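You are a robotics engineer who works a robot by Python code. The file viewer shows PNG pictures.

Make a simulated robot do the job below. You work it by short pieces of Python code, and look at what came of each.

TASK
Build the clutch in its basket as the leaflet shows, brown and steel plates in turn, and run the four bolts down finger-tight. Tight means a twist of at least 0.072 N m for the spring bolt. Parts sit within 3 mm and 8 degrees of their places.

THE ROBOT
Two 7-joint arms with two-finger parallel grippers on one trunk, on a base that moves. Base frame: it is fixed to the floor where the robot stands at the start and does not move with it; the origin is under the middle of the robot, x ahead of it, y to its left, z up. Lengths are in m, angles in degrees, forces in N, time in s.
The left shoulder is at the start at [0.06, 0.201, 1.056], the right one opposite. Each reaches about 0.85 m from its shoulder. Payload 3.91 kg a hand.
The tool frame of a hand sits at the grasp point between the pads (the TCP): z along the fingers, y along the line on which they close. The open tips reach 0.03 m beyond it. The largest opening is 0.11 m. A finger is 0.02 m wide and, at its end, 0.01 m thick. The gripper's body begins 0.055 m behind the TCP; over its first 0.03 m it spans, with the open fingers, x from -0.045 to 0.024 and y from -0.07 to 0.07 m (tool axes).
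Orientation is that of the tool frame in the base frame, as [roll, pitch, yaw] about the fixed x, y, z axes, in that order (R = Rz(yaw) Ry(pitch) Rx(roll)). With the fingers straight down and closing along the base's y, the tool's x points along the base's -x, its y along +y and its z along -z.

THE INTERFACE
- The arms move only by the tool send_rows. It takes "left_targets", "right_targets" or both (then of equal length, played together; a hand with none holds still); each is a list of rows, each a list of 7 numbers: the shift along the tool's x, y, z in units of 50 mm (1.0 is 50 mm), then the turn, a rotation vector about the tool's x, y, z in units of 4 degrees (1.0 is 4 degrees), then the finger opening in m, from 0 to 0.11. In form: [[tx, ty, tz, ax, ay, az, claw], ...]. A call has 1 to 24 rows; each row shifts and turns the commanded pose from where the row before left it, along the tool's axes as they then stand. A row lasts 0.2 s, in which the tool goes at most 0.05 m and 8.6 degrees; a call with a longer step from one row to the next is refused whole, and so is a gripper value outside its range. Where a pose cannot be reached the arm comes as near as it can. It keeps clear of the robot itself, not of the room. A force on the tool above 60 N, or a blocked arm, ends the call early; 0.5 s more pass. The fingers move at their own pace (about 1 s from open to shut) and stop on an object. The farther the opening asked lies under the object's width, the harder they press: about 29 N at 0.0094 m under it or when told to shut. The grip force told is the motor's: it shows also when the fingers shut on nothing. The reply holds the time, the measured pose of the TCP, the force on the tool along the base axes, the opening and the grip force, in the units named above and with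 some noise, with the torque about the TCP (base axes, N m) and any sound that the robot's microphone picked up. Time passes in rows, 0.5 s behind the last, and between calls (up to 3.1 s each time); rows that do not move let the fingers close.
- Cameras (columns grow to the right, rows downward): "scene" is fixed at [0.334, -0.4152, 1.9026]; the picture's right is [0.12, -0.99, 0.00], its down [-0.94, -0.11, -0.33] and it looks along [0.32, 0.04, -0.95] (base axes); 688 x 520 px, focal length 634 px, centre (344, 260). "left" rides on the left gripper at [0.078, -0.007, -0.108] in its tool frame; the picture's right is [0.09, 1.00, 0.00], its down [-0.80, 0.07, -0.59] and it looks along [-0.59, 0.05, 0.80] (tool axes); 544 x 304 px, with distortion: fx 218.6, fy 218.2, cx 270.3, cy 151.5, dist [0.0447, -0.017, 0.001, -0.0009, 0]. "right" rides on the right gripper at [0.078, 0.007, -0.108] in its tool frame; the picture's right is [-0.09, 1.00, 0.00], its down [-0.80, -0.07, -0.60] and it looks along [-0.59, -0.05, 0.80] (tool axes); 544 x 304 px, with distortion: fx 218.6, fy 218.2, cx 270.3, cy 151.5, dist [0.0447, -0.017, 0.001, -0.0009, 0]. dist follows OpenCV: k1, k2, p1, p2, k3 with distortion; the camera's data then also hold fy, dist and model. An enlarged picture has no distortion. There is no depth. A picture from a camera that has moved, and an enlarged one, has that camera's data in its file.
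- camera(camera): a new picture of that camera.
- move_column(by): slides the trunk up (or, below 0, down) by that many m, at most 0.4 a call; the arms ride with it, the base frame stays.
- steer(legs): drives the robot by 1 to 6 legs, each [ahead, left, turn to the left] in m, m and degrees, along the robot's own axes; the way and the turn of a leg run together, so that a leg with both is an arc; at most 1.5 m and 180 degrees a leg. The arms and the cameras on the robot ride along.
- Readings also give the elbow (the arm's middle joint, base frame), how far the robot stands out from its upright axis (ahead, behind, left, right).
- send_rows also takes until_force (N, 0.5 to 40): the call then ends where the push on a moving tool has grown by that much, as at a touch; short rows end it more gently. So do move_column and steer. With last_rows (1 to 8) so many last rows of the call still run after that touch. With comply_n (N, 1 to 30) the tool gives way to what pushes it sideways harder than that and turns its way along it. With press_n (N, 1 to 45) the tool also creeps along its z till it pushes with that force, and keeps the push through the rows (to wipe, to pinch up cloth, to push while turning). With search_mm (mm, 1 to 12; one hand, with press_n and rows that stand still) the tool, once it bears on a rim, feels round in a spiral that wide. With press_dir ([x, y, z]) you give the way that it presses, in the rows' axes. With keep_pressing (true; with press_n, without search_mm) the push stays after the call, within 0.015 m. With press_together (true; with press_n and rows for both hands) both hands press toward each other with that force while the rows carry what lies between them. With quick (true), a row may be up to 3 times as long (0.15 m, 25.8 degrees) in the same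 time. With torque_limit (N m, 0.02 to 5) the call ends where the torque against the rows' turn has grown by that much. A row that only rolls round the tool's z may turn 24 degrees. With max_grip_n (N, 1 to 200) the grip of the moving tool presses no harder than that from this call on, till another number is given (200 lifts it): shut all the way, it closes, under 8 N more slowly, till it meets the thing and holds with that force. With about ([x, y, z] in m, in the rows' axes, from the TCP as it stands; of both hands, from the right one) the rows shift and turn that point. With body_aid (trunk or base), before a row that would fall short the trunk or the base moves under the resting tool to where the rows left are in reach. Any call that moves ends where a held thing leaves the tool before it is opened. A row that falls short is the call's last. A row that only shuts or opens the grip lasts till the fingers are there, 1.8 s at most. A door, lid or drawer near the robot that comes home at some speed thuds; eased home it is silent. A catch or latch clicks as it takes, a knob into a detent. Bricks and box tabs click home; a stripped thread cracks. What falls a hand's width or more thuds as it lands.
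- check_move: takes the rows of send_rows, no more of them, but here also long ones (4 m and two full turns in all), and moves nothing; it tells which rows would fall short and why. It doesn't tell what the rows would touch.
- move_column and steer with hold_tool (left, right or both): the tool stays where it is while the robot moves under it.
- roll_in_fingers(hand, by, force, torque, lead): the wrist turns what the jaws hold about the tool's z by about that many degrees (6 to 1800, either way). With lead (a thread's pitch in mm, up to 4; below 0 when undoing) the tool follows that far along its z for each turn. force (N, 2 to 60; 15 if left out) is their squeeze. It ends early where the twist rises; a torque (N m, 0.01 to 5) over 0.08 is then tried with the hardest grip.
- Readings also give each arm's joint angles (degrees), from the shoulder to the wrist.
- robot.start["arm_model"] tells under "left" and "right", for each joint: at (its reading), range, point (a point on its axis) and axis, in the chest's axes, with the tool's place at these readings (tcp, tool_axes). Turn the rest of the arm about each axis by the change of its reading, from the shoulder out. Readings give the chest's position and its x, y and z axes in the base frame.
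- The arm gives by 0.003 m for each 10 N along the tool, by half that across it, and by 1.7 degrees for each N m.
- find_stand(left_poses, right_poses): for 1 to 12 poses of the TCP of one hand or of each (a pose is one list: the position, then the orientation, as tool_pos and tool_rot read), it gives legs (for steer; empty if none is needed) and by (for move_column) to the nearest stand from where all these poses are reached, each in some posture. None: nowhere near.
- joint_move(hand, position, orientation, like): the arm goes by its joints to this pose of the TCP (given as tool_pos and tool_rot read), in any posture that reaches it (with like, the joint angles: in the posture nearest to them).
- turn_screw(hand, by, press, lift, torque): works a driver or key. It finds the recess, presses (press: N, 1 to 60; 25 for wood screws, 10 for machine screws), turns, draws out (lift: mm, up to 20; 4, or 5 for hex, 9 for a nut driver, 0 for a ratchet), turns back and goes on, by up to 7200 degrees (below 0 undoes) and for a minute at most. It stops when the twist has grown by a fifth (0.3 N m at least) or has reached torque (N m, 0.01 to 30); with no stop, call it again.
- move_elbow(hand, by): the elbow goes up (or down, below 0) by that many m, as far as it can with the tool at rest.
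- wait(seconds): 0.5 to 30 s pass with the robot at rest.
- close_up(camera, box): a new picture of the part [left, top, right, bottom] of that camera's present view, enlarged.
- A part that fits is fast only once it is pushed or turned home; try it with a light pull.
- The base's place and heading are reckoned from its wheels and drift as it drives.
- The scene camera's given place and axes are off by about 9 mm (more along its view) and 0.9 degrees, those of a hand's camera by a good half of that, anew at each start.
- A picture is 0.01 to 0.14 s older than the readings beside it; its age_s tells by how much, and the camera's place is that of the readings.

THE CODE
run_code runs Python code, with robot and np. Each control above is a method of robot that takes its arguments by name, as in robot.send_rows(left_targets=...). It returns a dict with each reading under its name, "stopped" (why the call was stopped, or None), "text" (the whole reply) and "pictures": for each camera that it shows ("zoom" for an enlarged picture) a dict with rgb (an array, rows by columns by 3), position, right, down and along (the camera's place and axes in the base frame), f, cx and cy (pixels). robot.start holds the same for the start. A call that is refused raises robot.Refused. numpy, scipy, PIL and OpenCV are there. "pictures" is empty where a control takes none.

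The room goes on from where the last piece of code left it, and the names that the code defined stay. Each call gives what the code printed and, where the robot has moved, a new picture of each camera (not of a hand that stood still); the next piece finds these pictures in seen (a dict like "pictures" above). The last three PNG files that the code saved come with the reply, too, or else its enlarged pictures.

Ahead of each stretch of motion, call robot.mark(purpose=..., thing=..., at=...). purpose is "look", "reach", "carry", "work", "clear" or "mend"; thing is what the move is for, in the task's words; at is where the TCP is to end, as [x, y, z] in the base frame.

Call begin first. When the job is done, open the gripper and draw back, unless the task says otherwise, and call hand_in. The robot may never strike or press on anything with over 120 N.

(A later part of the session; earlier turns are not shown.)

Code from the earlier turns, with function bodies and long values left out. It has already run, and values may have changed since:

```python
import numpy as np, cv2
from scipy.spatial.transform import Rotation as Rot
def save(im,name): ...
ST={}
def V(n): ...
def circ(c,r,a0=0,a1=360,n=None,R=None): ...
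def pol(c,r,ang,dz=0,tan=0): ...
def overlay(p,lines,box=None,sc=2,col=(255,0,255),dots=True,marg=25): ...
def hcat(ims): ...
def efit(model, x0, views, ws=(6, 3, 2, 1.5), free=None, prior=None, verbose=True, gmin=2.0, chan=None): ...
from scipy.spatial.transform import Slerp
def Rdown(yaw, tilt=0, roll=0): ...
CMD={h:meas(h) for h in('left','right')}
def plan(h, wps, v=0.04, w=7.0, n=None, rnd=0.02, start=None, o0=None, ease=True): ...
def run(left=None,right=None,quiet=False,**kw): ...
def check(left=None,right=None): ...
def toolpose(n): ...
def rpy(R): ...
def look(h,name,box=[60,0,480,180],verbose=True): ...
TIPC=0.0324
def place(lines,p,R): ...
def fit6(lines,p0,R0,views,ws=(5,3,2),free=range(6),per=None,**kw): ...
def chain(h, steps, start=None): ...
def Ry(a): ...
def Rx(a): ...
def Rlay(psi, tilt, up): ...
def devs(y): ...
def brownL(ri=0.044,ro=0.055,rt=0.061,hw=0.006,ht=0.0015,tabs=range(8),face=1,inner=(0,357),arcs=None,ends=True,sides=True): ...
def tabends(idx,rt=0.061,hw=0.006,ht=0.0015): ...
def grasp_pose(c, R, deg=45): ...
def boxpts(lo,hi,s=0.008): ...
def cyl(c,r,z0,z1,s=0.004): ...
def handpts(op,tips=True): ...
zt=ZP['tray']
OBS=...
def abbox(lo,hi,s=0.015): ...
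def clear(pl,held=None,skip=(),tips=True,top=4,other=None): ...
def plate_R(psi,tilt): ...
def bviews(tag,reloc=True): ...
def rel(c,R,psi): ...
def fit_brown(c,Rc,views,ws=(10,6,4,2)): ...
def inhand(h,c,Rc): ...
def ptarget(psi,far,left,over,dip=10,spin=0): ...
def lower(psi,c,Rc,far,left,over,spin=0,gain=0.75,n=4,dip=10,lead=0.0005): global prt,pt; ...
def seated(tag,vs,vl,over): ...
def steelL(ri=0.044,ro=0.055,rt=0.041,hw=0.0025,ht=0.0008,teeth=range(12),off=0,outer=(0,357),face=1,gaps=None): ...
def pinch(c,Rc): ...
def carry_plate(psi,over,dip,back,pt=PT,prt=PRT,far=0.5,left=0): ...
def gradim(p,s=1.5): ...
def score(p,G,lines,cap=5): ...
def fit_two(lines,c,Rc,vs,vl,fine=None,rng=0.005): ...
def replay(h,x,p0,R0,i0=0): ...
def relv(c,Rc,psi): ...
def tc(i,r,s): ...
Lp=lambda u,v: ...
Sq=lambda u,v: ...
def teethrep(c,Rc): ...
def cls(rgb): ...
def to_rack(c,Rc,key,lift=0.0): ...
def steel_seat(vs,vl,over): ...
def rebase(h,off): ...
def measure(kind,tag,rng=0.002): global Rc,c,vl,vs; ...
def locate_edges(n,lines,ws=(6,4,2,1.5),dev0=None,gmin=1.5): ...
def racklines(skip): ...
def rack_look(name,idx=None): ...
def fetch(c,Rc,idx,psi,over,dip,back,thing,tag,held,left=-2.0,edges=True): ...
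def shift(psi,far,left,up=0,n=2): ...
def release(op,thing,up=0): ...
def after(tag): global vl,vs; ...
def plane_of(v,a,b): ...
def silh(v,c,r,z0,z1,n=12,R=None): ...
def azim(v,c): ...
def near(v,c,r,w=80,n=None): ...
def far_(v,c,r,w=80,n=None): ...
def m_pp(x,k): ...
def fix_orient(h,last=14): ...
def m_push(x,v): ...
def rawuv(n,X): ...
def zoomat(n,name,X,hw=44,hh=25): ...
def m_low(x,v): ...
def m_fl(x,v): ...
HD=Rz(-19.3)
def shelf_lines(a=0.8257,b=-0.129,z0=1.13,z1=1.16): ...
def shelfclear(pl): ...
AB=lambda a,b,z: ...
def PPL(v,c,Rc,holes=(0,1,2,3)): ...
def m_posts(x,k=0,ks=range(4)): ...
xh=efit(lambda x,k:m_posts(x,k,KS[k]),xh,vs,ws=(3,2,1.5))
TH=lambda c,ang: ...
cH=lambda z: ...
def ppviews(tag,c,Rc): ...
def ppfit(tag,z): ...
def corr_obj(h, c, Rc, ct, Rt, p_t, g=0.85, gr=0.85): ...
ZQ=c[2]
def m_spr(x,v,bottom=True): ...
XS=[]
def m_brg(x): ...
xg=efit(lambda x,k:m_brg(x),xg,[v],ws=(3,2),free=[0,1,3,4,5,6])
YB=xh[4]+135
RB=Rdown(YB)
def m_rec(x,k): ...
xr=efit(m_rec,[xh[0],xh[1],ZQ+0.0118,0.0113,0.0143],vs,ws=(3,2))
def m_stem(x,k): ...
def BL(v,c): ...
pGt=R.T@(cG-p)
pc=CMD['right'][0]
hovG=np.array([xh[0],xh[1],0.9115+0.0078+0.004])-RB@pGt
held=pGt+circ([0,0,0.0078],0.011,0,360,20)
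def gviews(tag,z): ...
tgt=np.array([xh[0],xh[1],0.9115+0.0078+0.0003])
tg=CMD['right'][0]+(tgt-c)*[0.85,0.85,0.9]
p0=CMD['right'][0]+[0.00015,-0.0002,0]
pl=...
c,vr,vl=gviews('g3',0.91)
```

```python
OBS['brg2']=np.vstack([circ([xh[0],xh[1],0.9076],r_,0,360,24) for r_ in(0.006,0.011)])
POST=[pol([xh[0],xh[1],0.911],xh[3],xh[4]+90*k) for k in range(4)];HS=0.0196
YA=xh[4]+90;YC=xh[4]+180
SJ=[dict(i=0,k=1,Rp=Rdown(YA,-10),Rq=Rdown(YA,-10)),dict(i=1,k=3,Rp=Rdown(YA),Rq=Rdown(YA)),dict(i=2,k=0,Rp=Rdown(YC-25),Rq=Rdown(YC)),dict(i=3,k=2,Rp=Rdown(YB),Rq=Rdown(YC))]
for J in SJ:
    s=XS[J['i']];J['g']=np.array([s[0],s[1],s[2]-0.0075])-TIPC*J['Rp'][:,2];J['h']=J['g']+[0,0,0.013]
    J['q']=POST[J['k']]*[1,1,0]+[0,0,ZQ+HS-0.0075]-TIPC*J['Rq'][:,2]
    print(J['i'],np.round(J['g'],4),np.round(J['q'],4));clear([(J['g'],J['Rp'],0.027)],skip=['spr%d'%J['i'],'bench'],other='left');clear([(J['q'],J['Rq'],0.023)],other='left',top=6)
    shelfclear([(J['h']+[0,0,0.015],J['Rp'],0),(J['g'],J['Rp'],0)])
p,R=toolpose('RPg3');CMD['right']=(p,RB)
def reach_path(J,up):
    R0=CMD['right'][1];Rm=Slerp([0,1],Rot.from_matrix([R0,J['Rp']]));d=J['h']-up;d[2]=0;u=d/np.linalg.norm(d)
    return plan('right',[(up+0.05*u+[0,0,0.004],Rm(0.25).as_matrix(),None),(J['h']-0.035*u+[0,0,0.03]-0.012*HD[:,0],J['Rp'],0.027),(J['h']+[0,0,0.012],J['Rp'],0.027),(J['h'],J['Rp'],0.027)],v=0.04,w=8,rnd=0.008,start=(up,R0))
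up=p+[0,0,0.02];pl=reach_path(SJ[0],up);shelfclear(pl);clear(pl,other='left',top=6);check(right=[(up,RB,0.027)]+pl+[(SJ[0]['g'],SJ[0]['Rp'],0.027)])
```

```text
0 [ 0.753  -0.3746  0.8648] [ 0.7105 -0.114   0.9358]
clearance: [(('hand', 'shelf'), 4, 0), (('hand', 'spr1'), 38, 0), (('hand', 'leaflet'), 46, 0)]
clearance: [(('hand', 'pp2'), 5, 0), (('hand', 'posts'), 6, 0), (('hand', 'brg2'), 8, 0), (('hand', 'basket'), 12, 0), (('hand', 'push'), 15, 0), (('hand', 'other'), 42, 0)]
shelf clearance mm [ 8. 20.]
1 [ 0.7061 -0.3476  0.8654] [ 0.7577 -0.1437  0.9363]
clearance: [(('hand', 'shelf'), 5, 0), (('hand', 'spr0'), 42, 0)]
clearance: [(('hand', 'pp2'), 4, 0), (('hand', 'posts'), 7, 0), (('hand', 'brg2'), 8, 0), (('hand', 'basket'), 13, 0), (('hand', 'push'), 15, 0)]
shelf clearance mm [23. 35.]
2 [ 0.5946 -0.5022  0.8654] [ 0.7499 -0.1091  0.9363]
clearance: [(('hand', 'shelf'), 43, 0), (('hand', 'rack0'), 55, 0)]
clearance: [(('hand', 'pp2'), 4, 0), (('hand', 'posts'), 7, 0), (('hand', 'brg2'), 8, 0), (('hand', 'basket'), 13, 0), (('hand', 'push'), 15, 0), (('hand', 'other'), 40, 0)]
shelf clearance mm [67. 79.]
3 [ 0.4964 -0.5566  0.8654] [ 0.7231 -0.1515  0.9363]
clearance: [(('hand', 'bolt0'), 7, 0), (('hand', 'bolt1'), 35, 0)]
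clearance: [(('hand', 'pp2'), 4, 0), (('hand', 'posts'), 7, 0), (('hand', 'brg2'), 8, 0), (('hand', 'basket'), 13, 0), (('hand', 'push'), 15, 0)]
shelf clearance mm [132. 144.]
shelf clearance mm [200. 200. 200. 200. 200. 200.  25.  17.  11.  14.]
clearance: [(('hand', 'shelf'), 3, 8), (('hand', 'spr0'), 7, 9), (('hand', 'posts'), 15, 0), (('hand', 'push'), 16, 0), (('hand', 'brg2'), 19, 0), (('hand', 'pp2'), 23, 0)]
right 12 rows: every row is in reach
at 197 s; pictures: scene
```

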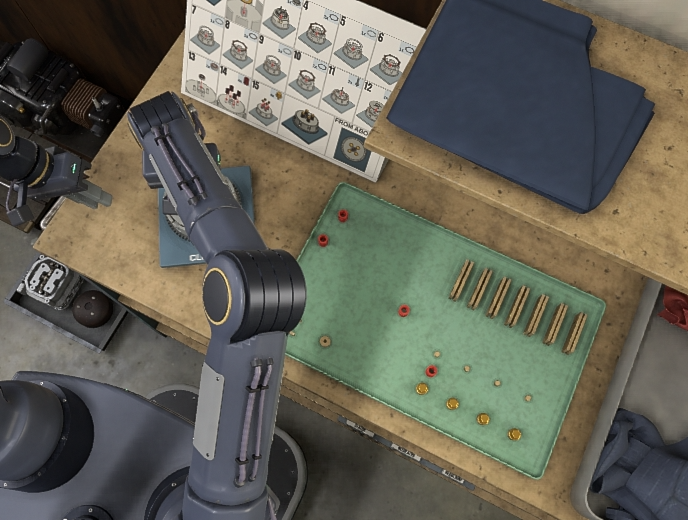

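```python
J=SJ[0];J['Rp']=J['Rq']=Rdown(YA,-13);s=XS[0]
J['g']=np.array([s[0],s[1],s[2]-0.0075])-TIPC*J['Rp'][:,2];J['h']=J['g']+[0,0,0.014];J['q']=POST[J['k']]*[1,1,0]+[0,0,ZQ+HS-0.0075]-TIPC*J['Rq'][:,2]
def release(thing,o,dz):
    pc,Rc_=CMD['right'];up=pc+[0,0,dz]
    robot.mark(purpose='clear',thing=thing,at=[float(x) for x in up])
    r=run(right=[(pc,Rc_,o)]*2+plan('right',[(up,Rc_,o)],n=2,o0=o,ease=False),quiet=True);print('release',r['stopped'],ST['right_force']);return up
def reach_spring(J,up,tag):
    pl=reach_path(J,up);shelfclear(pl);clear(pl,other='left',top=4)
    robot.mark(purpose='reach',thing='spring',at=[float(x) for x in J['g']])
    r=run(right=pl)
    p,R=look('right','RP'+tag);print('true-cmd',(p-CMD['right'][0])*1e3,np.degrees(Rot.from_matrix(R@CMD['right'][1].T).as_rotvec()))
    s=XS[J['i']];v=zoomat('RP'+tag,'R'+tag,[s[:3],[s[0],s[1],zt]],44,25)
    x=efit(lambda x,k:m_spr(x,v),s,[v],ws=(6,3,2),free=[0,1]);print('spring off',(x-s)[:2]*1e3);J['s']=x
    look('left','LP'+tag,box=[0,0,480,150],verbose=False);vl=zoomat('LP'+tag,'L'+tag,np.vstack([circ(cH(0.915),0.036),circ(cH(0.892),0.036)]),8,8)
    save(hcat([overlay(v,m_spr(x,v),sc=2,marg=70),overlay(vl,m_posts(xh)+[circ(cH(0.9076),0.0109)],sc=1.5,marg=90)]),'m');return p,R
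up=release('bearing',0.027,0.02)
p,R=reach_spring(J,up,'s0a')
```

```text
release None [-0.2, -0.2, 0.5]
shelf clearance mm [200. 200. 200. 200. 200. 200.  35.  28.  22.  26.]
clearance: [(('hand', 'shelf'), 5, 8), (('hand', 'spr0'), 8, 9), (('hand', 'posts'), 16, 0), (('hand', 'push'), 16, 0)]
t 202.2 stopped: None {"right joints allow a turn about the tool's z of": [180.0, -230.0]}
  right pos [0.7518, -0.3736, 0.879] rot [-180.0, 13.1, 147.6] F [-0.1, -0.2, -0.8] T [-0.01, 0.0, 0.0] open 0.0263 grip 0.1 
    q [-8.6, 54.8, 5.5, 77.3, -41.6, 47.2, 51.2] elbow [0.4566, -0.3996, 1.2554] err [0.2 0.2 0.5] chest z 1.0567
RPs0a n 114 dev [-2.32  0.18 -1.3   0.06 -0.13  1.51] sd [0.05 0.05 0.05 0.34 0.5  0.26] tool [ 751.33 -372.87  877.47] [179.96  12.96 147.6 ]
true-cmd [-0.2917  0.8858 -0.9967] [ 0.0552  0.0182 -0.1814]
fit: n 62, med 0.31 px, inliers 0.90
spring off [-0.0536 -0.2226]
at 202 s; pictures: scene, right, m.png
```

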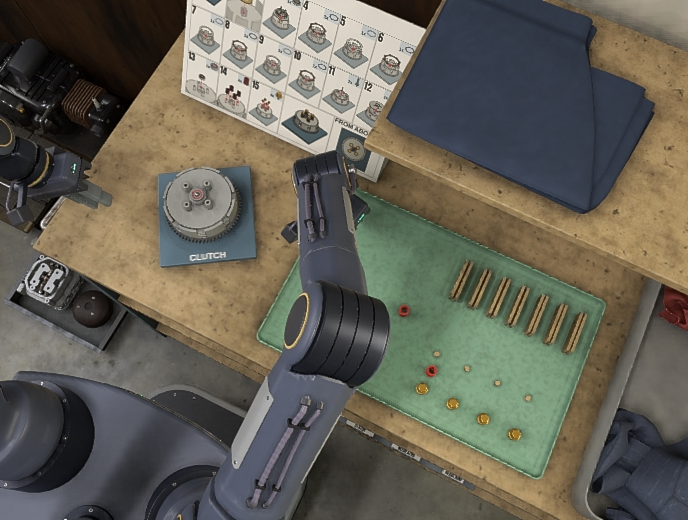

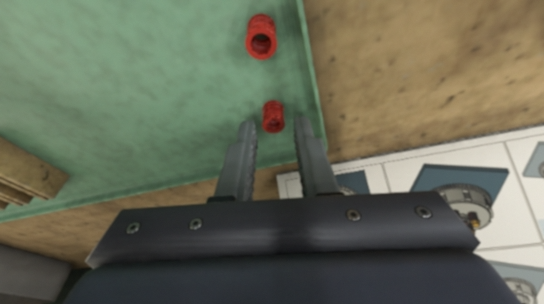

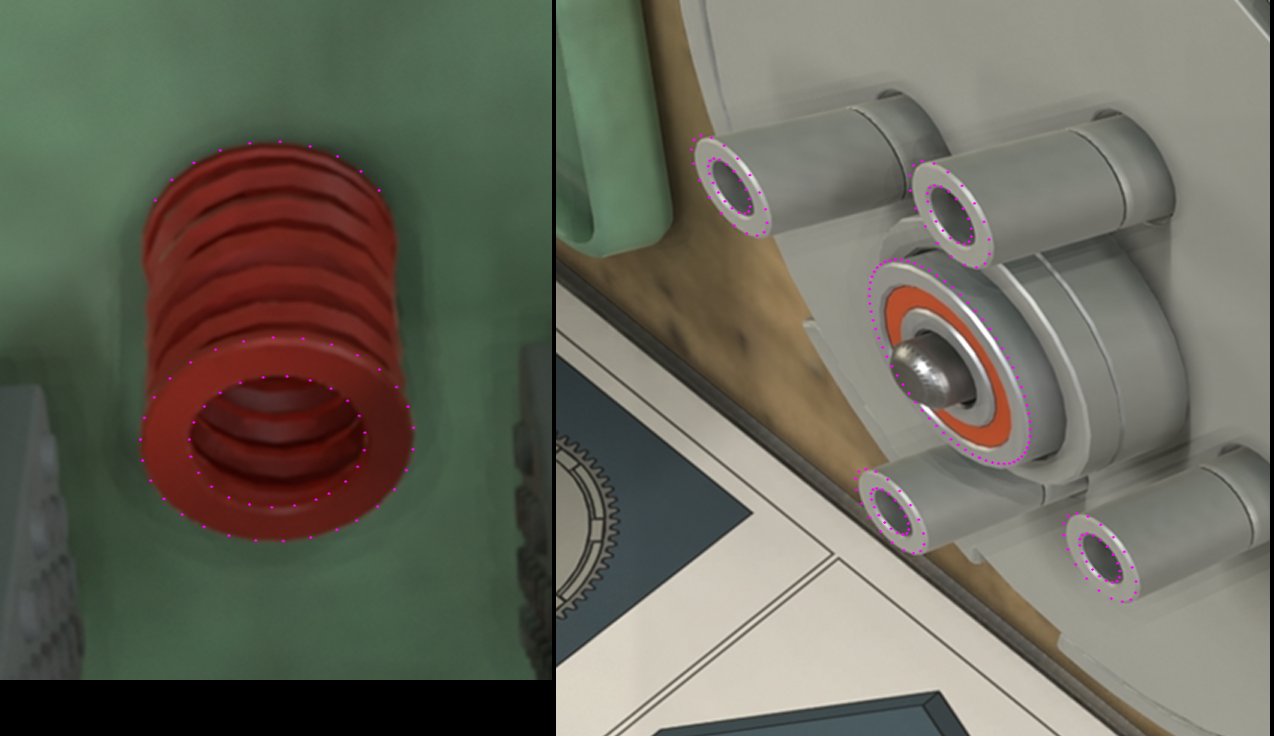

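```python
def SL(v,c):
    a=azim(v,c);return [circ([0,0,0],0.0086,a-60,a+60,14),circ([0,0,0],0.0086,a+125,a+235,12),circ([0,0,0],0.00555,0,350,26),circ([0,0,-HS],0.0086,a-50,a+50,14)]
def grasp_spring(J,p,tag):
    rebase('right',(p-CMD['right'][0])*0.9);g=J['g']+np.r_[(J['s']-XS[J['i']])[:2],0]
    pl=plan('right',[(g,J['Rp'],0.025)],n=3);pl+=[(g,J['Rp'],0.0)]*4
    r=run(right=pl,max_grip_n=22)
    p,R=look('right','RP'+tag);print('true-cmd',(p-CMD['right'][0])*1e3,'grip depth',(J['s'][2]-(p+TIPC*R[:,2])[2])*1e3)
    s=J['s'];v=zoomat('RP'+tag,'R'+tag,[s[:3],[s[0],s[1],zt]],44,25);L=SL(v,s[:3])
    c,Rc=fit6(L,s[:3],np.eye(3),[v],ws=(6,3,2),free=[0,1,3,4]);print('moved',(c-s[:3])*1e3,rpy(Rc))
    J.update(L=L,pt=R.T@(c-p),Rt=R.T@Rc);print('in hand',J['pt']*1e3)
    save(overlay(v,place(L,c,Rc),sc=2,marg=70),'m');rebase('right',p-CMD['right'][0]);return p,R
p,R=grasp_spring(J,p,'s0b')
```

```text
t 204.4 stopped: None {'left_mean force': [-0.12, 0.15, -0.1], 'right_mean force': [0.0, -0.04, 0.06], "right joints allow a turn about the tool's z of": [180.0, -230.0]}
  right pos [0.751, -0.3756, 0.8657] rot [-179.8, 12.7, 147.8] F [0.5, -0.2, -0.4] T [0.03, 0.0, 0.0] open 0.0154 grip 19.0 
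    q [-8.3, 56.2, 5.0, 76.9, -41.9, 46.3, 51.3] elbow [0.4597, -0.3976, 1.2452] err [-0.6 -1.6  1.2] chest z 1.0543
RPs0b n 103 dev [-1.71  0.81  0.38 -0.75  1.63  1.87] sd [0.05 0.05 0.05 0.45 0.47 0.31] tool [ 751.67 -373.83  864.81] [-179.82   12.71  147.68]
true-cmd [0.1041 0.1408 0.3402] grip depth 7.196432919672313
fit: n 56, med 0.52 px, inliers 0.66
moved [ 0.3451 -0.1708  0.    ] [-2.407  -1.6327  0.0343]
in hand [-2.1015 -0.0388 25.4968]
at 204 s; pictures: scene, right, m.png
```

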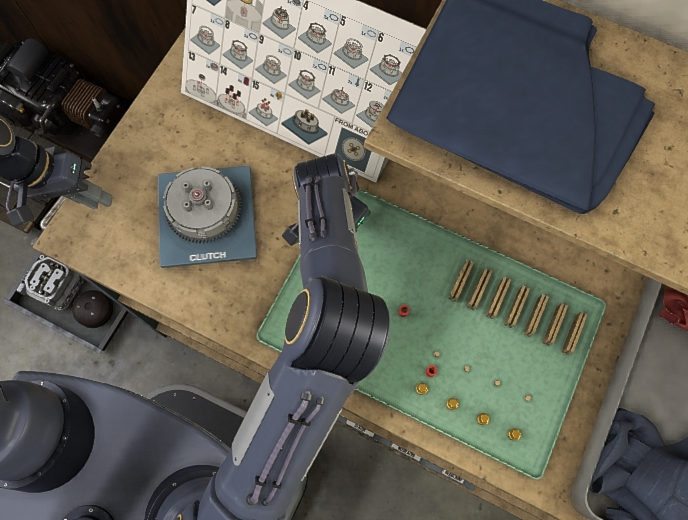

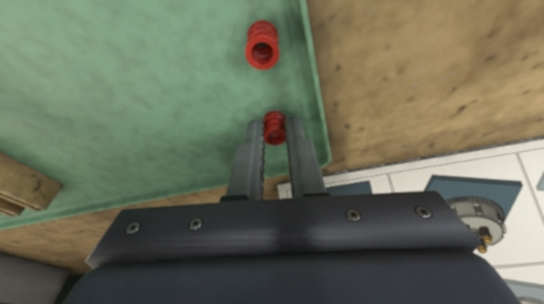

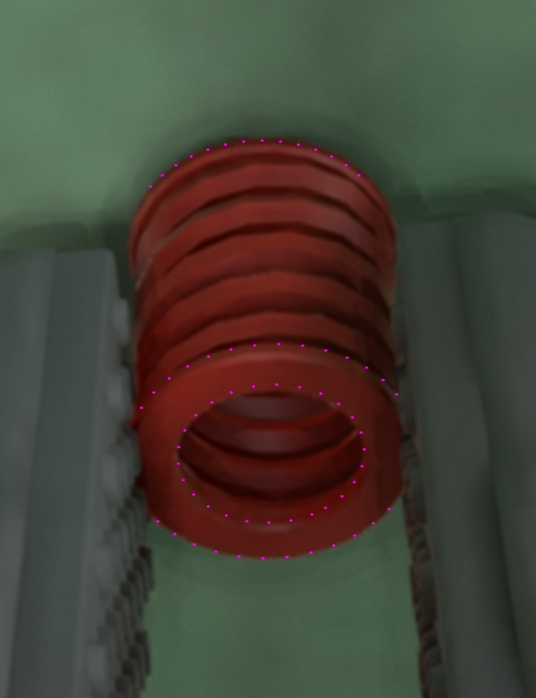

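```python
def SL(v,c):
    a=azim(v,c);return [circ([0,0,0],0.0086,a-60,a+60,14),circ([0,0,0],0.0086,a+125,a+235,12),circ([0,0,0],0.00555,0,350,26),circ([0,0,-HS],0.0086,a-82,a+82,24)]
def refit(J,tag):
    p,R=toolpose('RP'+tag);s=J['s'];v=V('R'+tag);L=SL(v,s[:3])
    c,Rc=fit6(L,s[:3],np.eye(3),[v],ws=(6,3,2),free=[0,1,3,4]);print('free tilt',(c-s[:3])*1e3,rpy(Rc))
    c,Rc=fit6(L,s[:3],np.eye(3),[v],ws=(6,3,2),free=[0,1]);print('upright',(c-s[:3])*1e3)
    J.update(L=L,pt=R.T@(c-p),Rt=R.T@Rc)
refit(J,'s0b')
def sviews(J,tag,fit=True):
    p,R=look('right','RP'+tag,verbose=False);look('left','LP'+tag,box=[0,0,480,150],verbose=False)
    P=POST[J['k']];c,Rc=p+R@J['pt'],R@J['Rt'];X=[c,c-[0,0,HS],P,P-[0,0,0.012]]
    vr=zoomat('RP'+tag,'R'+tag,X,44,22);vl=zoomat('LP'+tag,'L'+tag,X,44,25)
    b=c+Rc@[0,0,-HS];print('bottom by tool',(b-P)*1e3,'axis',np.degrees(Rc[:2,2]),'F',ST['right_force'])
    Ll_=[L-c for L in [near(vl,c-[0,0,HS],0.0086,80,24)]];Ll_=[L@Rc for L in Ll_]
    if fit:
        c,Rc=fit6(None,c,Rc,[vr,vl],ws=(5,3,2),per=[J['L'],Ll_],prior=lambda x:x/np.r_[[0.0005]*3,[0.01]*3])
        b=c+Rc@[0,0,-HS];print('bottom by fit',(b-P)*1e3,'axis',np.degrees(Rc[:2,2]))
    pp_=[circ(P,0.005,0,350,24),circ(P,0.0027,0,350,16)]
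    save(hcat([overlay(vr,place(J['L'],c,Rc)+pp_,sc=2.4,marg=50),overlay(vl,place(Ll_,c,Rc)+pp_,sc=2.4,marg=90)]),'m');return b,Rc
def carry_spring(J,tag,go=True):
    OBS.pop('spr%d'%J['i'],None);pc,R0=CMD['right'];P=POST[J['k']];Rq=J['Rq'];bt=J['pt']+J['Rt']@[0,0,-HS]
    hov=P+[0,0,0.005]-Rq@bt;d=hov-pc;d[2]=0;D=np.linalg.norm(d);u=d/D;Rm=Slerp([0,1],Rot.from_matrix([R0,Rq]))
    mid=hov-0.11*u-[0,0,0.008];mid-=HD[:,0]*max(0,(mid@HD)[0]-0.765)
    pl=plan('right',[(pc+[0,0,0.028]-0.008*HD[:,0]*(J['i']<2),R0,0),(mid,Rm(0.85).as_matrix(),0),(hov-0.04*u+[0,0,0.008],Rq,0),(hov+[0,0,0.007],Rq,0),(hov,Rq,0)],v=0.037,w=8,rnd=0.008)
    held=bt+circ([0,0,0],0.0086,0,360,20)@J['Rt'].T
    clear([(a,b,0.016) for a,b,_ in pl],held,other='left',top=6,skip=['bench']);shelfclear(pl)
    if not go: return pl
    robot.mark(purpose='carry',thing='spring',at=[float(x) for x in hov-[0,0,0.024]])
    r=run(right=pl);return sviews(J,tag)
pl=carry_spring(J,'s0c',go=False);check(right=pl);print([np.round(q[0],3) for q in pl])
```

```text
fit: n 70, med 0.20 px, inliers 0.96
free tilt [ 0.5484 -0.3899  0.    ] [-0.3089 -0.5484  0.0015]
fit: n 70, med 0.43 px, inliers 0.74
upright [ 0.638  -0.4223  0.    ]
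clearance: [(('held', 'posts'), 6, 10), (('hand', 'shelf'), 8, 0), (('held', 'brg2'), 10, 10), (('held', 'pp2'), 13, 10), (('held', 'push'), 14, 10), (('hand', 'posts'), 17, 10)]
shelf clearance mm [ 29.  29.  36. 200. 200. 200. 200. 200. 200. 200. 200.]
right 11 rows: every row is in reach
[array([ 0.748, -0.373,  0.877]), array([ 0.743, -0.361,  0.897]), array([ 0.739, -0.33 ,  0.909]), array([ 0.736, -0.299,  0.921]), array([ 0.732, -0.267,  0.934]), array([ 0.728, -0.236,  0.946]), array([ 0.724, -0.204,  0.956]), array([ 0.718, -0.172,  0.963]), array([ 0.713, -0.139,  0.968]), array([ 0.709, -0.115,  0.966]), array([ 0.708, -0.113,  0.96 ])]
at 204 s; pictures: scene
```

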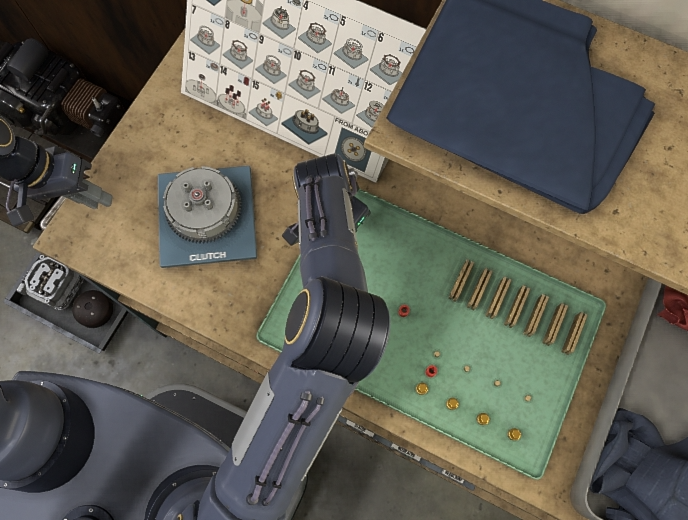

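```python
b,Rc=carry_spring(J,'s0c')
```

```text
clearance: [(('held', 'posts'), 6, 10), (('hand', 'shelf'), 8, 0), (('held', 'brg2'), 10, 10), (('held', 'pp2'), 13, 10), (('held', 'push'), 14, 10), (('hand', 'posts'), 17, 10)]
shelf clearance mm [ 29.  29.  36. 200. 200. 200. 200. 200. 200. 200. 200.]
t 207.0 stopped: None {"right joints allow a turn about the tool's z of": [150.0, -260.0]}
  right pos [0.7119, -0.112, 0.9626] rot [-179.8, 12.7, 147.5] F [0.2, 0.3, 1.3] T [0.02, -0.03, 0.0] open 0.0154 grip 19.0 
    q [-37.4, 56.1, 9.9, 75.5, -38.6, 62.2, 77.1] elbow [0.4482, -0.2666, 1.2906] err [3.6 0.5 2.6] chest z 1.0556
bottom by tool [1.5817 1.3047 5.8943] axis [0.0463 0.0511] F [0.2, 0.3, 1.3]
fit: n 91, med 0.25 px, inliers 0.91
bottom by fit [1.8463 1.1348 5.6668] axis [-0.5077  0.4414]
at 207 s; pictures: scene, right, m.png
```

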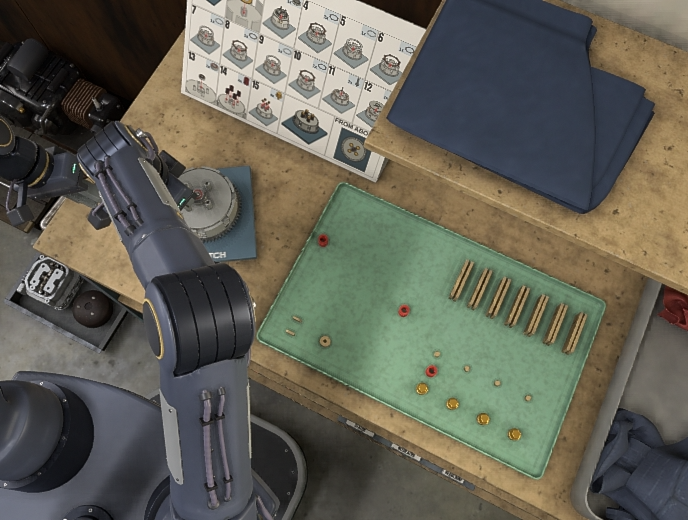

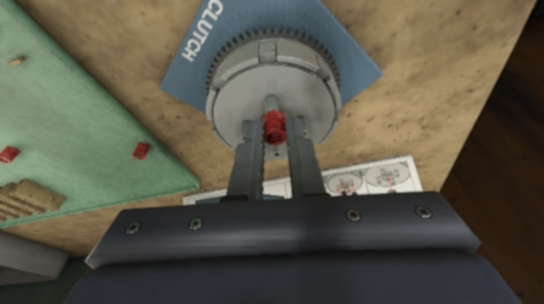

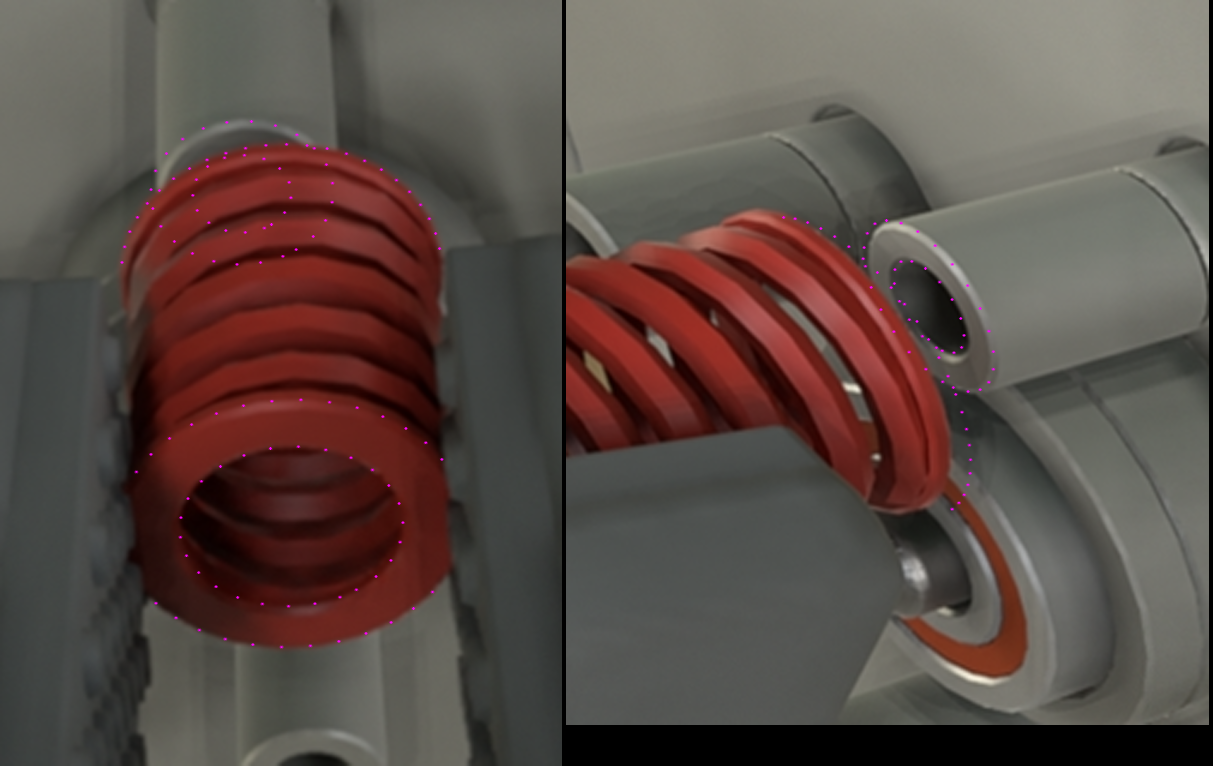

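```python
redch=lambda im:(im[...,0].astype(np.float32)-im[...,1])*100/(im[...,0].astype(np.float32)+im[...,1]+20)
def sfit(J,tag,upd_=True):
    p,R=toolpose('RP'+tag);vr,vl=V('R'+tag),V('L'+tag);P=POST[J['k']];c,Rc=p+R@J['pt'],R@J['Rt']
    Ll_=[(near(vl,c-[0,0,HS],0.0086,75,24)-c)@Rc];Lr_=[J['L'][1],J['L'][3]]
    pr=lambda x:x/np.r_[[0.002]*3,[0.01]*3]
    c,Rc=fit6(None,c,Rc,[vr,vl],ws=(12,6,3,2),per=[Lr_,Ll_],prior=pr,chan=redch)
    c,Rc=fit6(None,c,Rc,[vr,vl],ws=(2,1.5),per=[J['L'],Ll_],prior=pr)
    b=c+Rc@[0,0,-HS];print('bottom by fit',(b-P)*1e3,'axis',np.degrees(Rc[:2,2]),'in-hand change',(R.T@(c-p)-J['pt'])*1e3)
    if upd_: J.update(pt=R.T@(c-p),Rt=R.T@Rc)
    pp_=[circ(P,0.005,0,350,24),circ(P,0.0027,0,350,16)]
    save(hcat([overlay(vr,place(J['L'],c,Rc)+pp_,sc=2.4,marg=50),overlay(vl,place(Ll_,c,Rc)+pp_,sc=2.4,marg=90)]),'m');return b,Rc
b,Rc=sfit(J,'s0c')
```

```text
fit: n 65, med 0.34 px, inliers 0.83
fit: n 82, med 0.28 px, inliers 0.87
bottom by fit [0.9653 1.6436 7.2349] axis [-1.9071  2.9649] in-hand change [ 1.4694  0.4336 -1.669 ]
at 207 s; pictures: m.png
```

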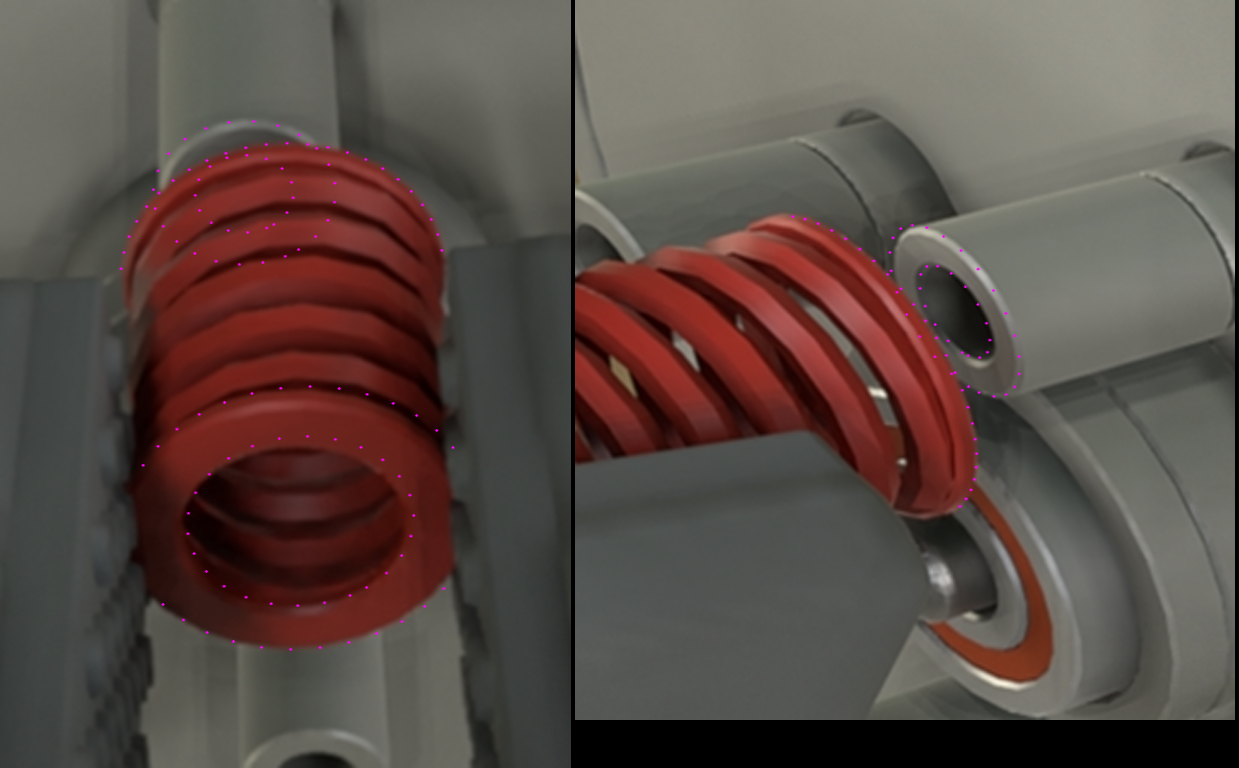

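```python
def sfit(J,tag,upd_=True):
    p,R=toolpose('RP'+tag);vr,vl=V('R'+tag),V('L'+tag);P=POST[J['k']];c,Rc=p+R@J['pt'],R@J['Rt']
    Ll_=[(near(vl,c-[0,0,HS],0.0086,75,24)-c)@Rc];vred=dict(vl,rgb=redch(vl['rgb']))
    d=c-[0,0,HS/2]-vr['position'];d/=np.linalg.norm(d)
    t=efit(lambda x,k:place(Ll_,c+d*x[0],Rc),[0.0],[vred],ws=(12,6,3),verbose=False)[0];print('along ray',t*1e3);c=c+d*t
    pr=lambda x:x/np.r_[[0.002]*3,[0.01]*3]
    c,Rc=fit6(None,c,Rc,[vr,vred],ws=(3,2,1.5),per=[J['L'],Ll_],prior=pr)
    b=c+Rc@[0,0,-HS];print('bottom by fit',(b-P)*1e3,'axis',np.degrees(Rc[:2,2]),'in-hand change',(R.T@(c-p)-J['pt'])*1e3)
    if upd_: J.update(pt=R.T@(c-p),Rt=R.T@Rc)
    pp_=[circ(P,0.005,0,350,24),circ(P,0.0027,0,350,16)]
    save(hcat([overlay(vr,place(J['L'],c,Rc)+pp_,sc=2.4,marg=50),overlay(vl,place(Ll_,c,Rc)+pp_,sc=2.4,marg=90)]),'m');return b,Rc
refit(J,'s0b');b,Rc=sfit(J,'s0c')
```

```text
fit: n 70, med 0.20 px, inliers 0.96
free tilt [ 0.5484 -0.3899  0.    ] [-0.3089 -0.5484  0.0015]
fit: n 70, med 0.43 px, inliers 0.74
upright [ 0.638  -0.4223  0.    ]
along ray -1.5165957765273346
fit: n 98, med 0.35 px, inliers 0.79
bottom by fit [0.9729 1.6765 6.9708] axis [-0.8342  0.8246] in-hand change [ 0.8464  0.045  -1.2902]
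at 207 s; pictures: m.png
```

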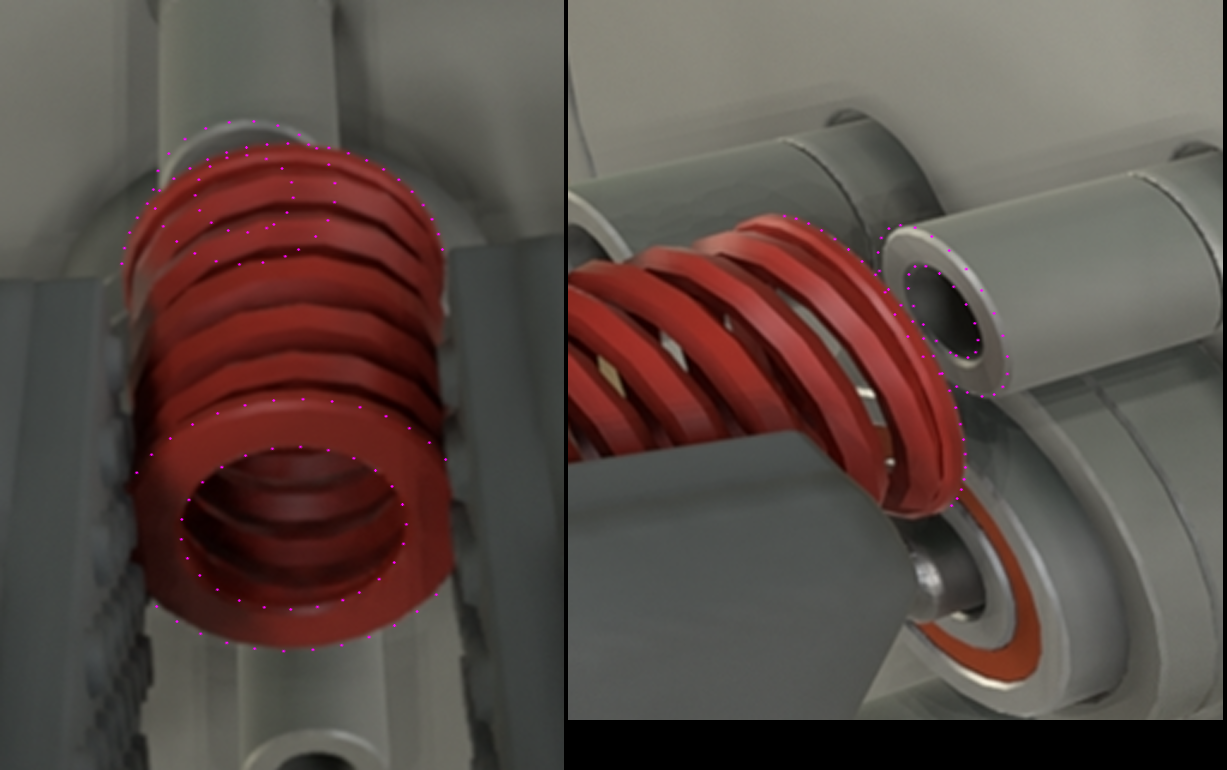

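```python
for names,KS in [(['Spp'],[range(4)]),(['Ls0a'],[range(4)]),(['L25'],[range(4)]),(['RPg1'],[(1,2)]),(['RPg2'],[(1,2)]),(['RPg3'],[(1,2)]),(['Spost'],[range(4)]),(['L24'],[range(4)])]:
    vs=[V(n) for n in names]
    x=efit(lambda x,k:m_posts(x,k,KS[k]),xh,vs,ws=(4,2,1.5),free=[0,1,4],verbose=False);print(names,(x[:2]-xh[:2])*1e3,x[4])
names,KS=['Spp','Ls0a','L25','RPg1','RPg3'],[range(4)]*3+[(1,2)]*2;vs=[V(n) for n in names]
x=efit(lambda x,k:m_posts(x,k,KS[k]),xh,vs,ws=(4,2,1.5));print((x[:3]-xh[:3])*1e3,x[3:])
xh2=x
```

```text
['Spp'] [0.1582 0.1163] 57.89274324368469
['Ls0a'] [0.0205 0.4977] 57.91482243147518
['L25'] [0.0524 0.4326] 57.8945486538564
['RPg1'] [ 0.0627 -0.0202] 57.94271363837428
['RPg2'] [ 0.0221 -0.0016] 57.90820872982469
['RPg3'] [ 0.0343 -0.0044] 57.89825215380199
['Spost'] [0.2297 0.3895] 57.69257627457772
['L24'] [-0.0199  0.6679] 57.65273634870187
fit: n 569, med 0.28 px, inliers 0.92
[ 0.2246  0.0901 -0.2128] [ 0.0251 57.9324  0.005   0.0027]
at 207 s; pictures: none, as the robot has not moved
```

```python
xh=xh2.copy();POST=[pol(xh[:3],xh[3],xh[4]+90*k) for k in range(4)]
def sviews(J,tag):
    p,R=look('right','RP'+tag,verbose=False);look('left','LP'+tag,box=[0,0,480,150],verbose=False)
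    P=POST[J['k']];c,Rc=p+R@J['pt'],R@J['Rt'];X=[c,c-[0,0,HS],P,P-[0,0,0.012]]
    vr=zoomat('RP'+tag,'R'+tag,X,44,22);vl=zoomat('LP'+tag,'L'+tag,X,44,25)
    b=c+Rc@[0,0,-HS];print('bottom by tool',(b-P)*1e3,'axis',np.degrees(Rc[:2,2]),'F',ST['right_force'])
    Ll_=[(near(vl,c-[0,0,HS],0.0086,75,24)-c)@Rc]
    pp_=[circ(P,0.005,0,350,24),circ(P,0.0027,0,350,16)]
    save(hcat([overlay(vr,place(J['L'],c,Rc)+pp_,sc=2.4,marg=50),overlay(vl,place(Ll_,c,Rc)+pp_,sc=2.4,marg=90)]),'m');return b,Rc
def centre_spring(J,b,tag,dz=0.0012):
    tg=CMD['right'][0]+(POST[J['k']]+[0,0,dz]-b)*[0.85,0.85,0.9];R_=CMD['right'][1]
    r=run(right=plan('right',[(tg,R_,0)],n=2,ease=False)+[(tg,R_,0)],quiet=True);return sviews(J,tag)
b,Rc=centre_spring(J,b,'s0d')
```

```text
bottom by tool [-0.8326  0.1849  1.722 ] axis [-0.8496  0.8179] F [0.4, -0.2, -0.5]
at 208 s; pictures: scene, right, m.png
```

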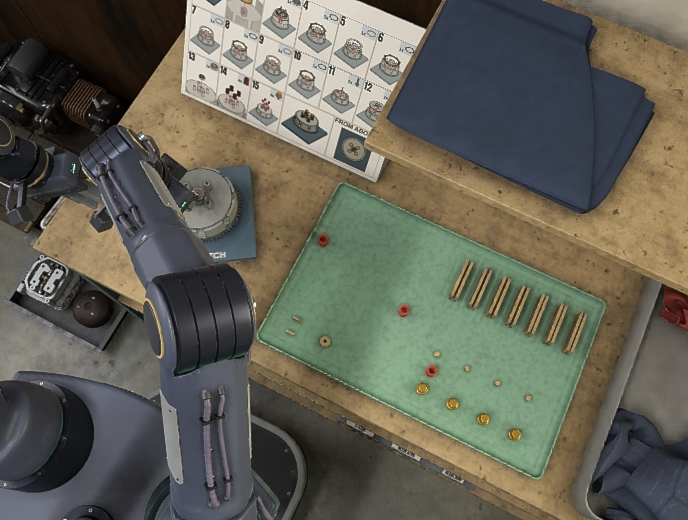

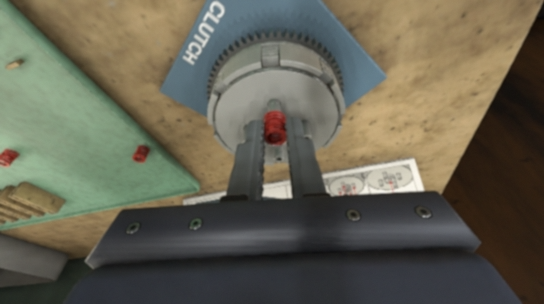

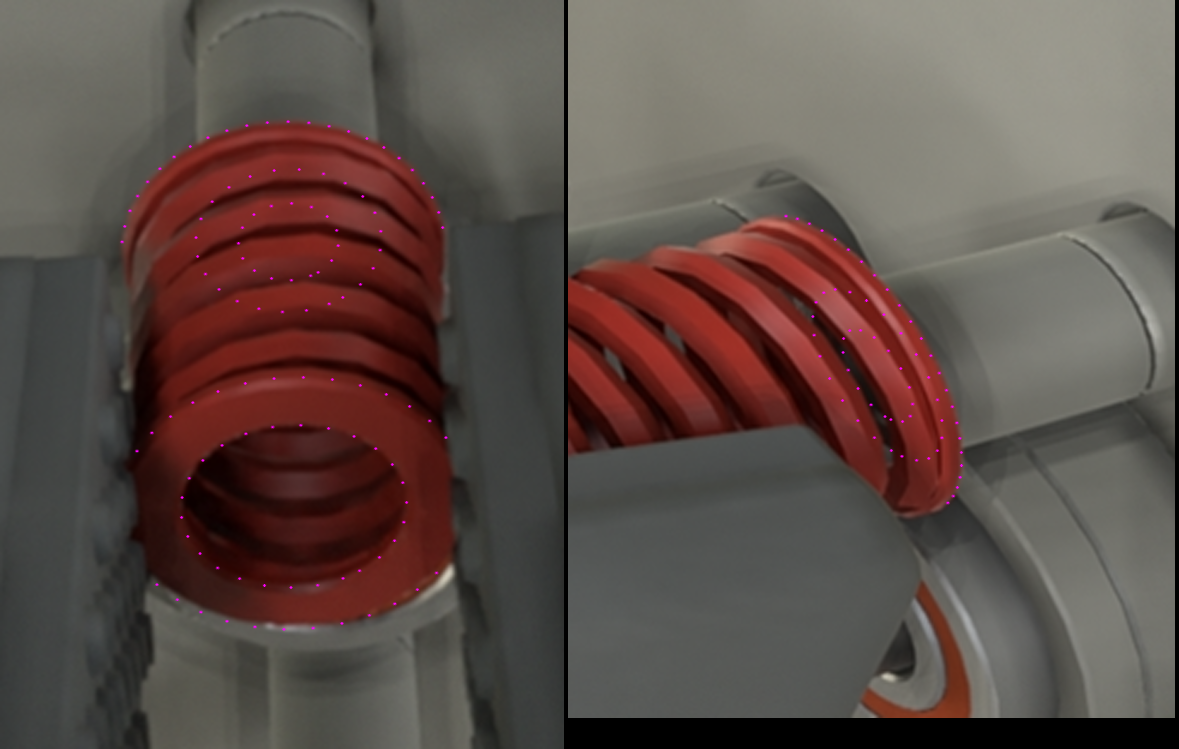

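```python
def insert_spring(J,b,tag,g=0.75):
    P=POST[J['k']];R_=CMD['right'][1];p0=CMD['right'][0]+(P-b)*[g,g,0];h=b[2]-P[2];D=b[2]-ZQ
    pl=chain('right',[(p0+[0,0,-0.3*h],R_,0,1),(p0+[0,0,-h-0.002],R_,0,2),(p0+[0,0,-D+0.002],R_,0,3),(p0+[0,0,-D-0.002],R_,0,2)])
    robot.mark(purpose='carry',thing='spring',at=[float(x) for x in p0+[0,0,-D]])
    r=run(right=pl,until_force=3.5);b,Rc=sviews(J,tag);print('bottom over plate',(b[2]-ZQ)*1e3)
    CMD['right']=(toolpose('RP'+tag)[0] if r['stopped'] else CMD['right'][0],R_);return b,Rc
b,Rc=insert_spring(J,b,'s0e')
```

```text
t 209.9 stopped: stopped in row 8 (right hand): the force on the tool changed by as much as was asked; the commanded pose now lies on the row's line, as far along as the tool got {"right joints allow a turn about the tool's z of": [150.0, -260.0], 'stopped in row 8 (right hand)': "the force on the tool changed by as much as was asked; the commanded pose now lies on the row's line, as far along as the tool got"}
  right pos [0.7118, -0.1149, 0.9364] rot [-179.8, 12.7, 147.6] F [-0.1, -0.3, 0.4] T [0.0, -0.02, 0.02] open 0.0154 grip 18.6 
    q [-37.0, 57.8, 8.8, 77.2, -39.5, 58.7, 78.3] elbow [0.4551, -0.2642, 1.2807] err [0. 0. 0.] chest z 1.0556
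bottom by tool [  0.2137  -0.5681 -18.0752] axis [-0.8533  0.8094] F [-0.1, -0.3, 0.4]
bottom over plate 0.9303234374707925
at 210 s; pictures: scene, right, m.png
```

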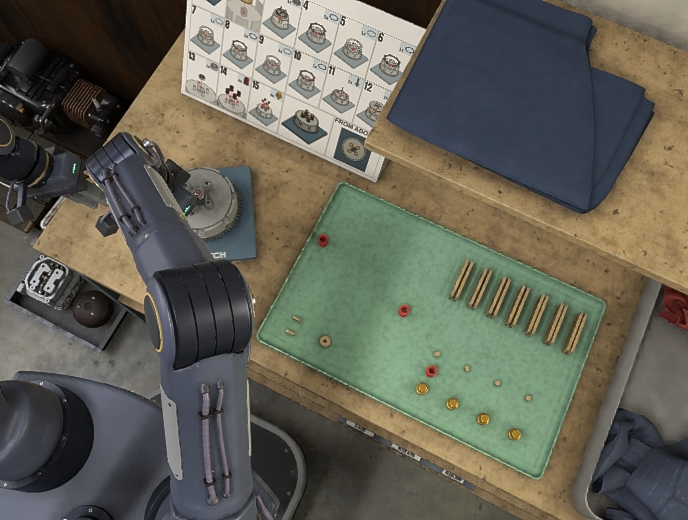

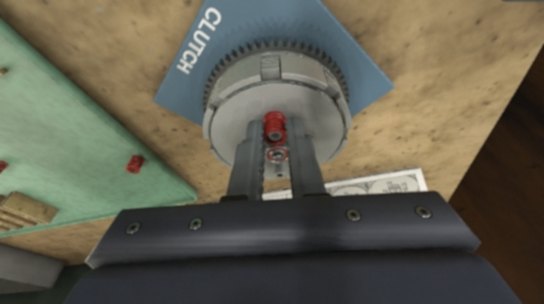

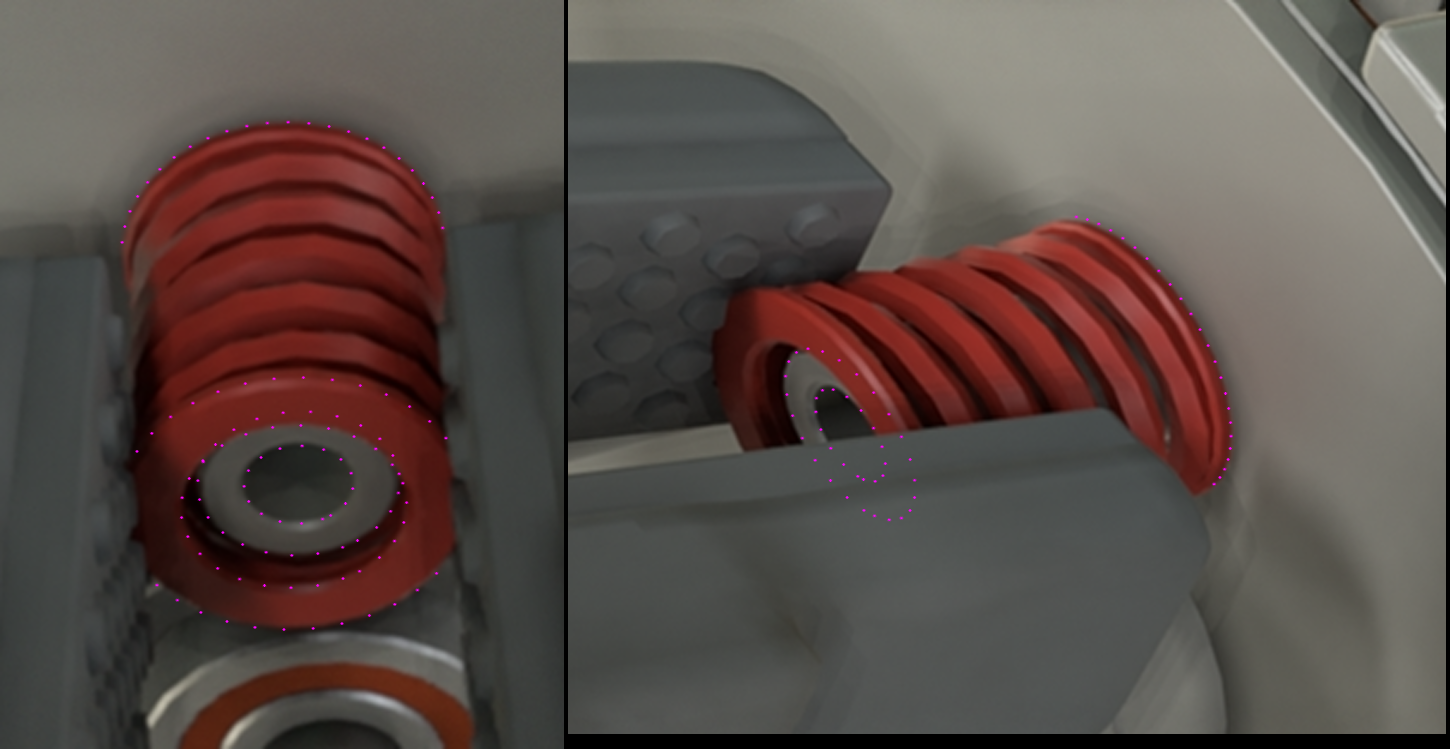

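```python
def placed(J): OBS['set%d'%J['k']]=np.vstack([circ([POST[J['k']][0],POST[J['k']][1],z],0.0086,0,360,24) for z in np.linspace(ZQ,ZQ+0.0205,7)])
placed(J);up=release('spring',0.024,0.022)
J=SJ[1];p,R=reach_spring(J,up,'s1a')
```

```text
release None [0.2, 0.2, -1.4]
shelf clearance mm [200. 200. 200. 200. 200.  42.  31.  26.  29.]
clearance: [(('hand', 'shelf'), 5, 7), (('hand', 'spr1'), 7, 8), (('hand', 'set1'), 13, 0), (('hand', 'posts'), 14, 0)]
t 214.0 stopped: None {"right joints allow a turn about the tool's z of": [180.0, -230.0]}
  right pos [0.704, -0.3523, 0.8788] rot [-180.0, 0.0, 147.9] F [0.4, 0.7, 0.2] T [-0.02, -0.03, 0.03] open 0.0261 grip 0.0 
    q [-5.6, 53.2, 10.0, 79.4, -33.5, 57.1, 45.9] elbow [0.446, -0.4146, 1.2551] err [-2.1 -4.7  0.4] chest z 1.0559
RPs1a n 142 dev [-0.85 -1.56  0.59 -0.95 -0.42  2.04] sd [0.05 0.08 0.04 0.63 0.49 0.23] tool [ 703.96 -350.97  878.86] [179.99   0.01 147.89]
true-cmd [-2.184  -3.3711  0.4443] [ 0.0015 -0.0161  0.1011]
fit: n 59, med 0.68 px, inliers 0.63
spring off [-0.0487 -0.173 ]
at 214 s; pictures: scene, right, m.png
```

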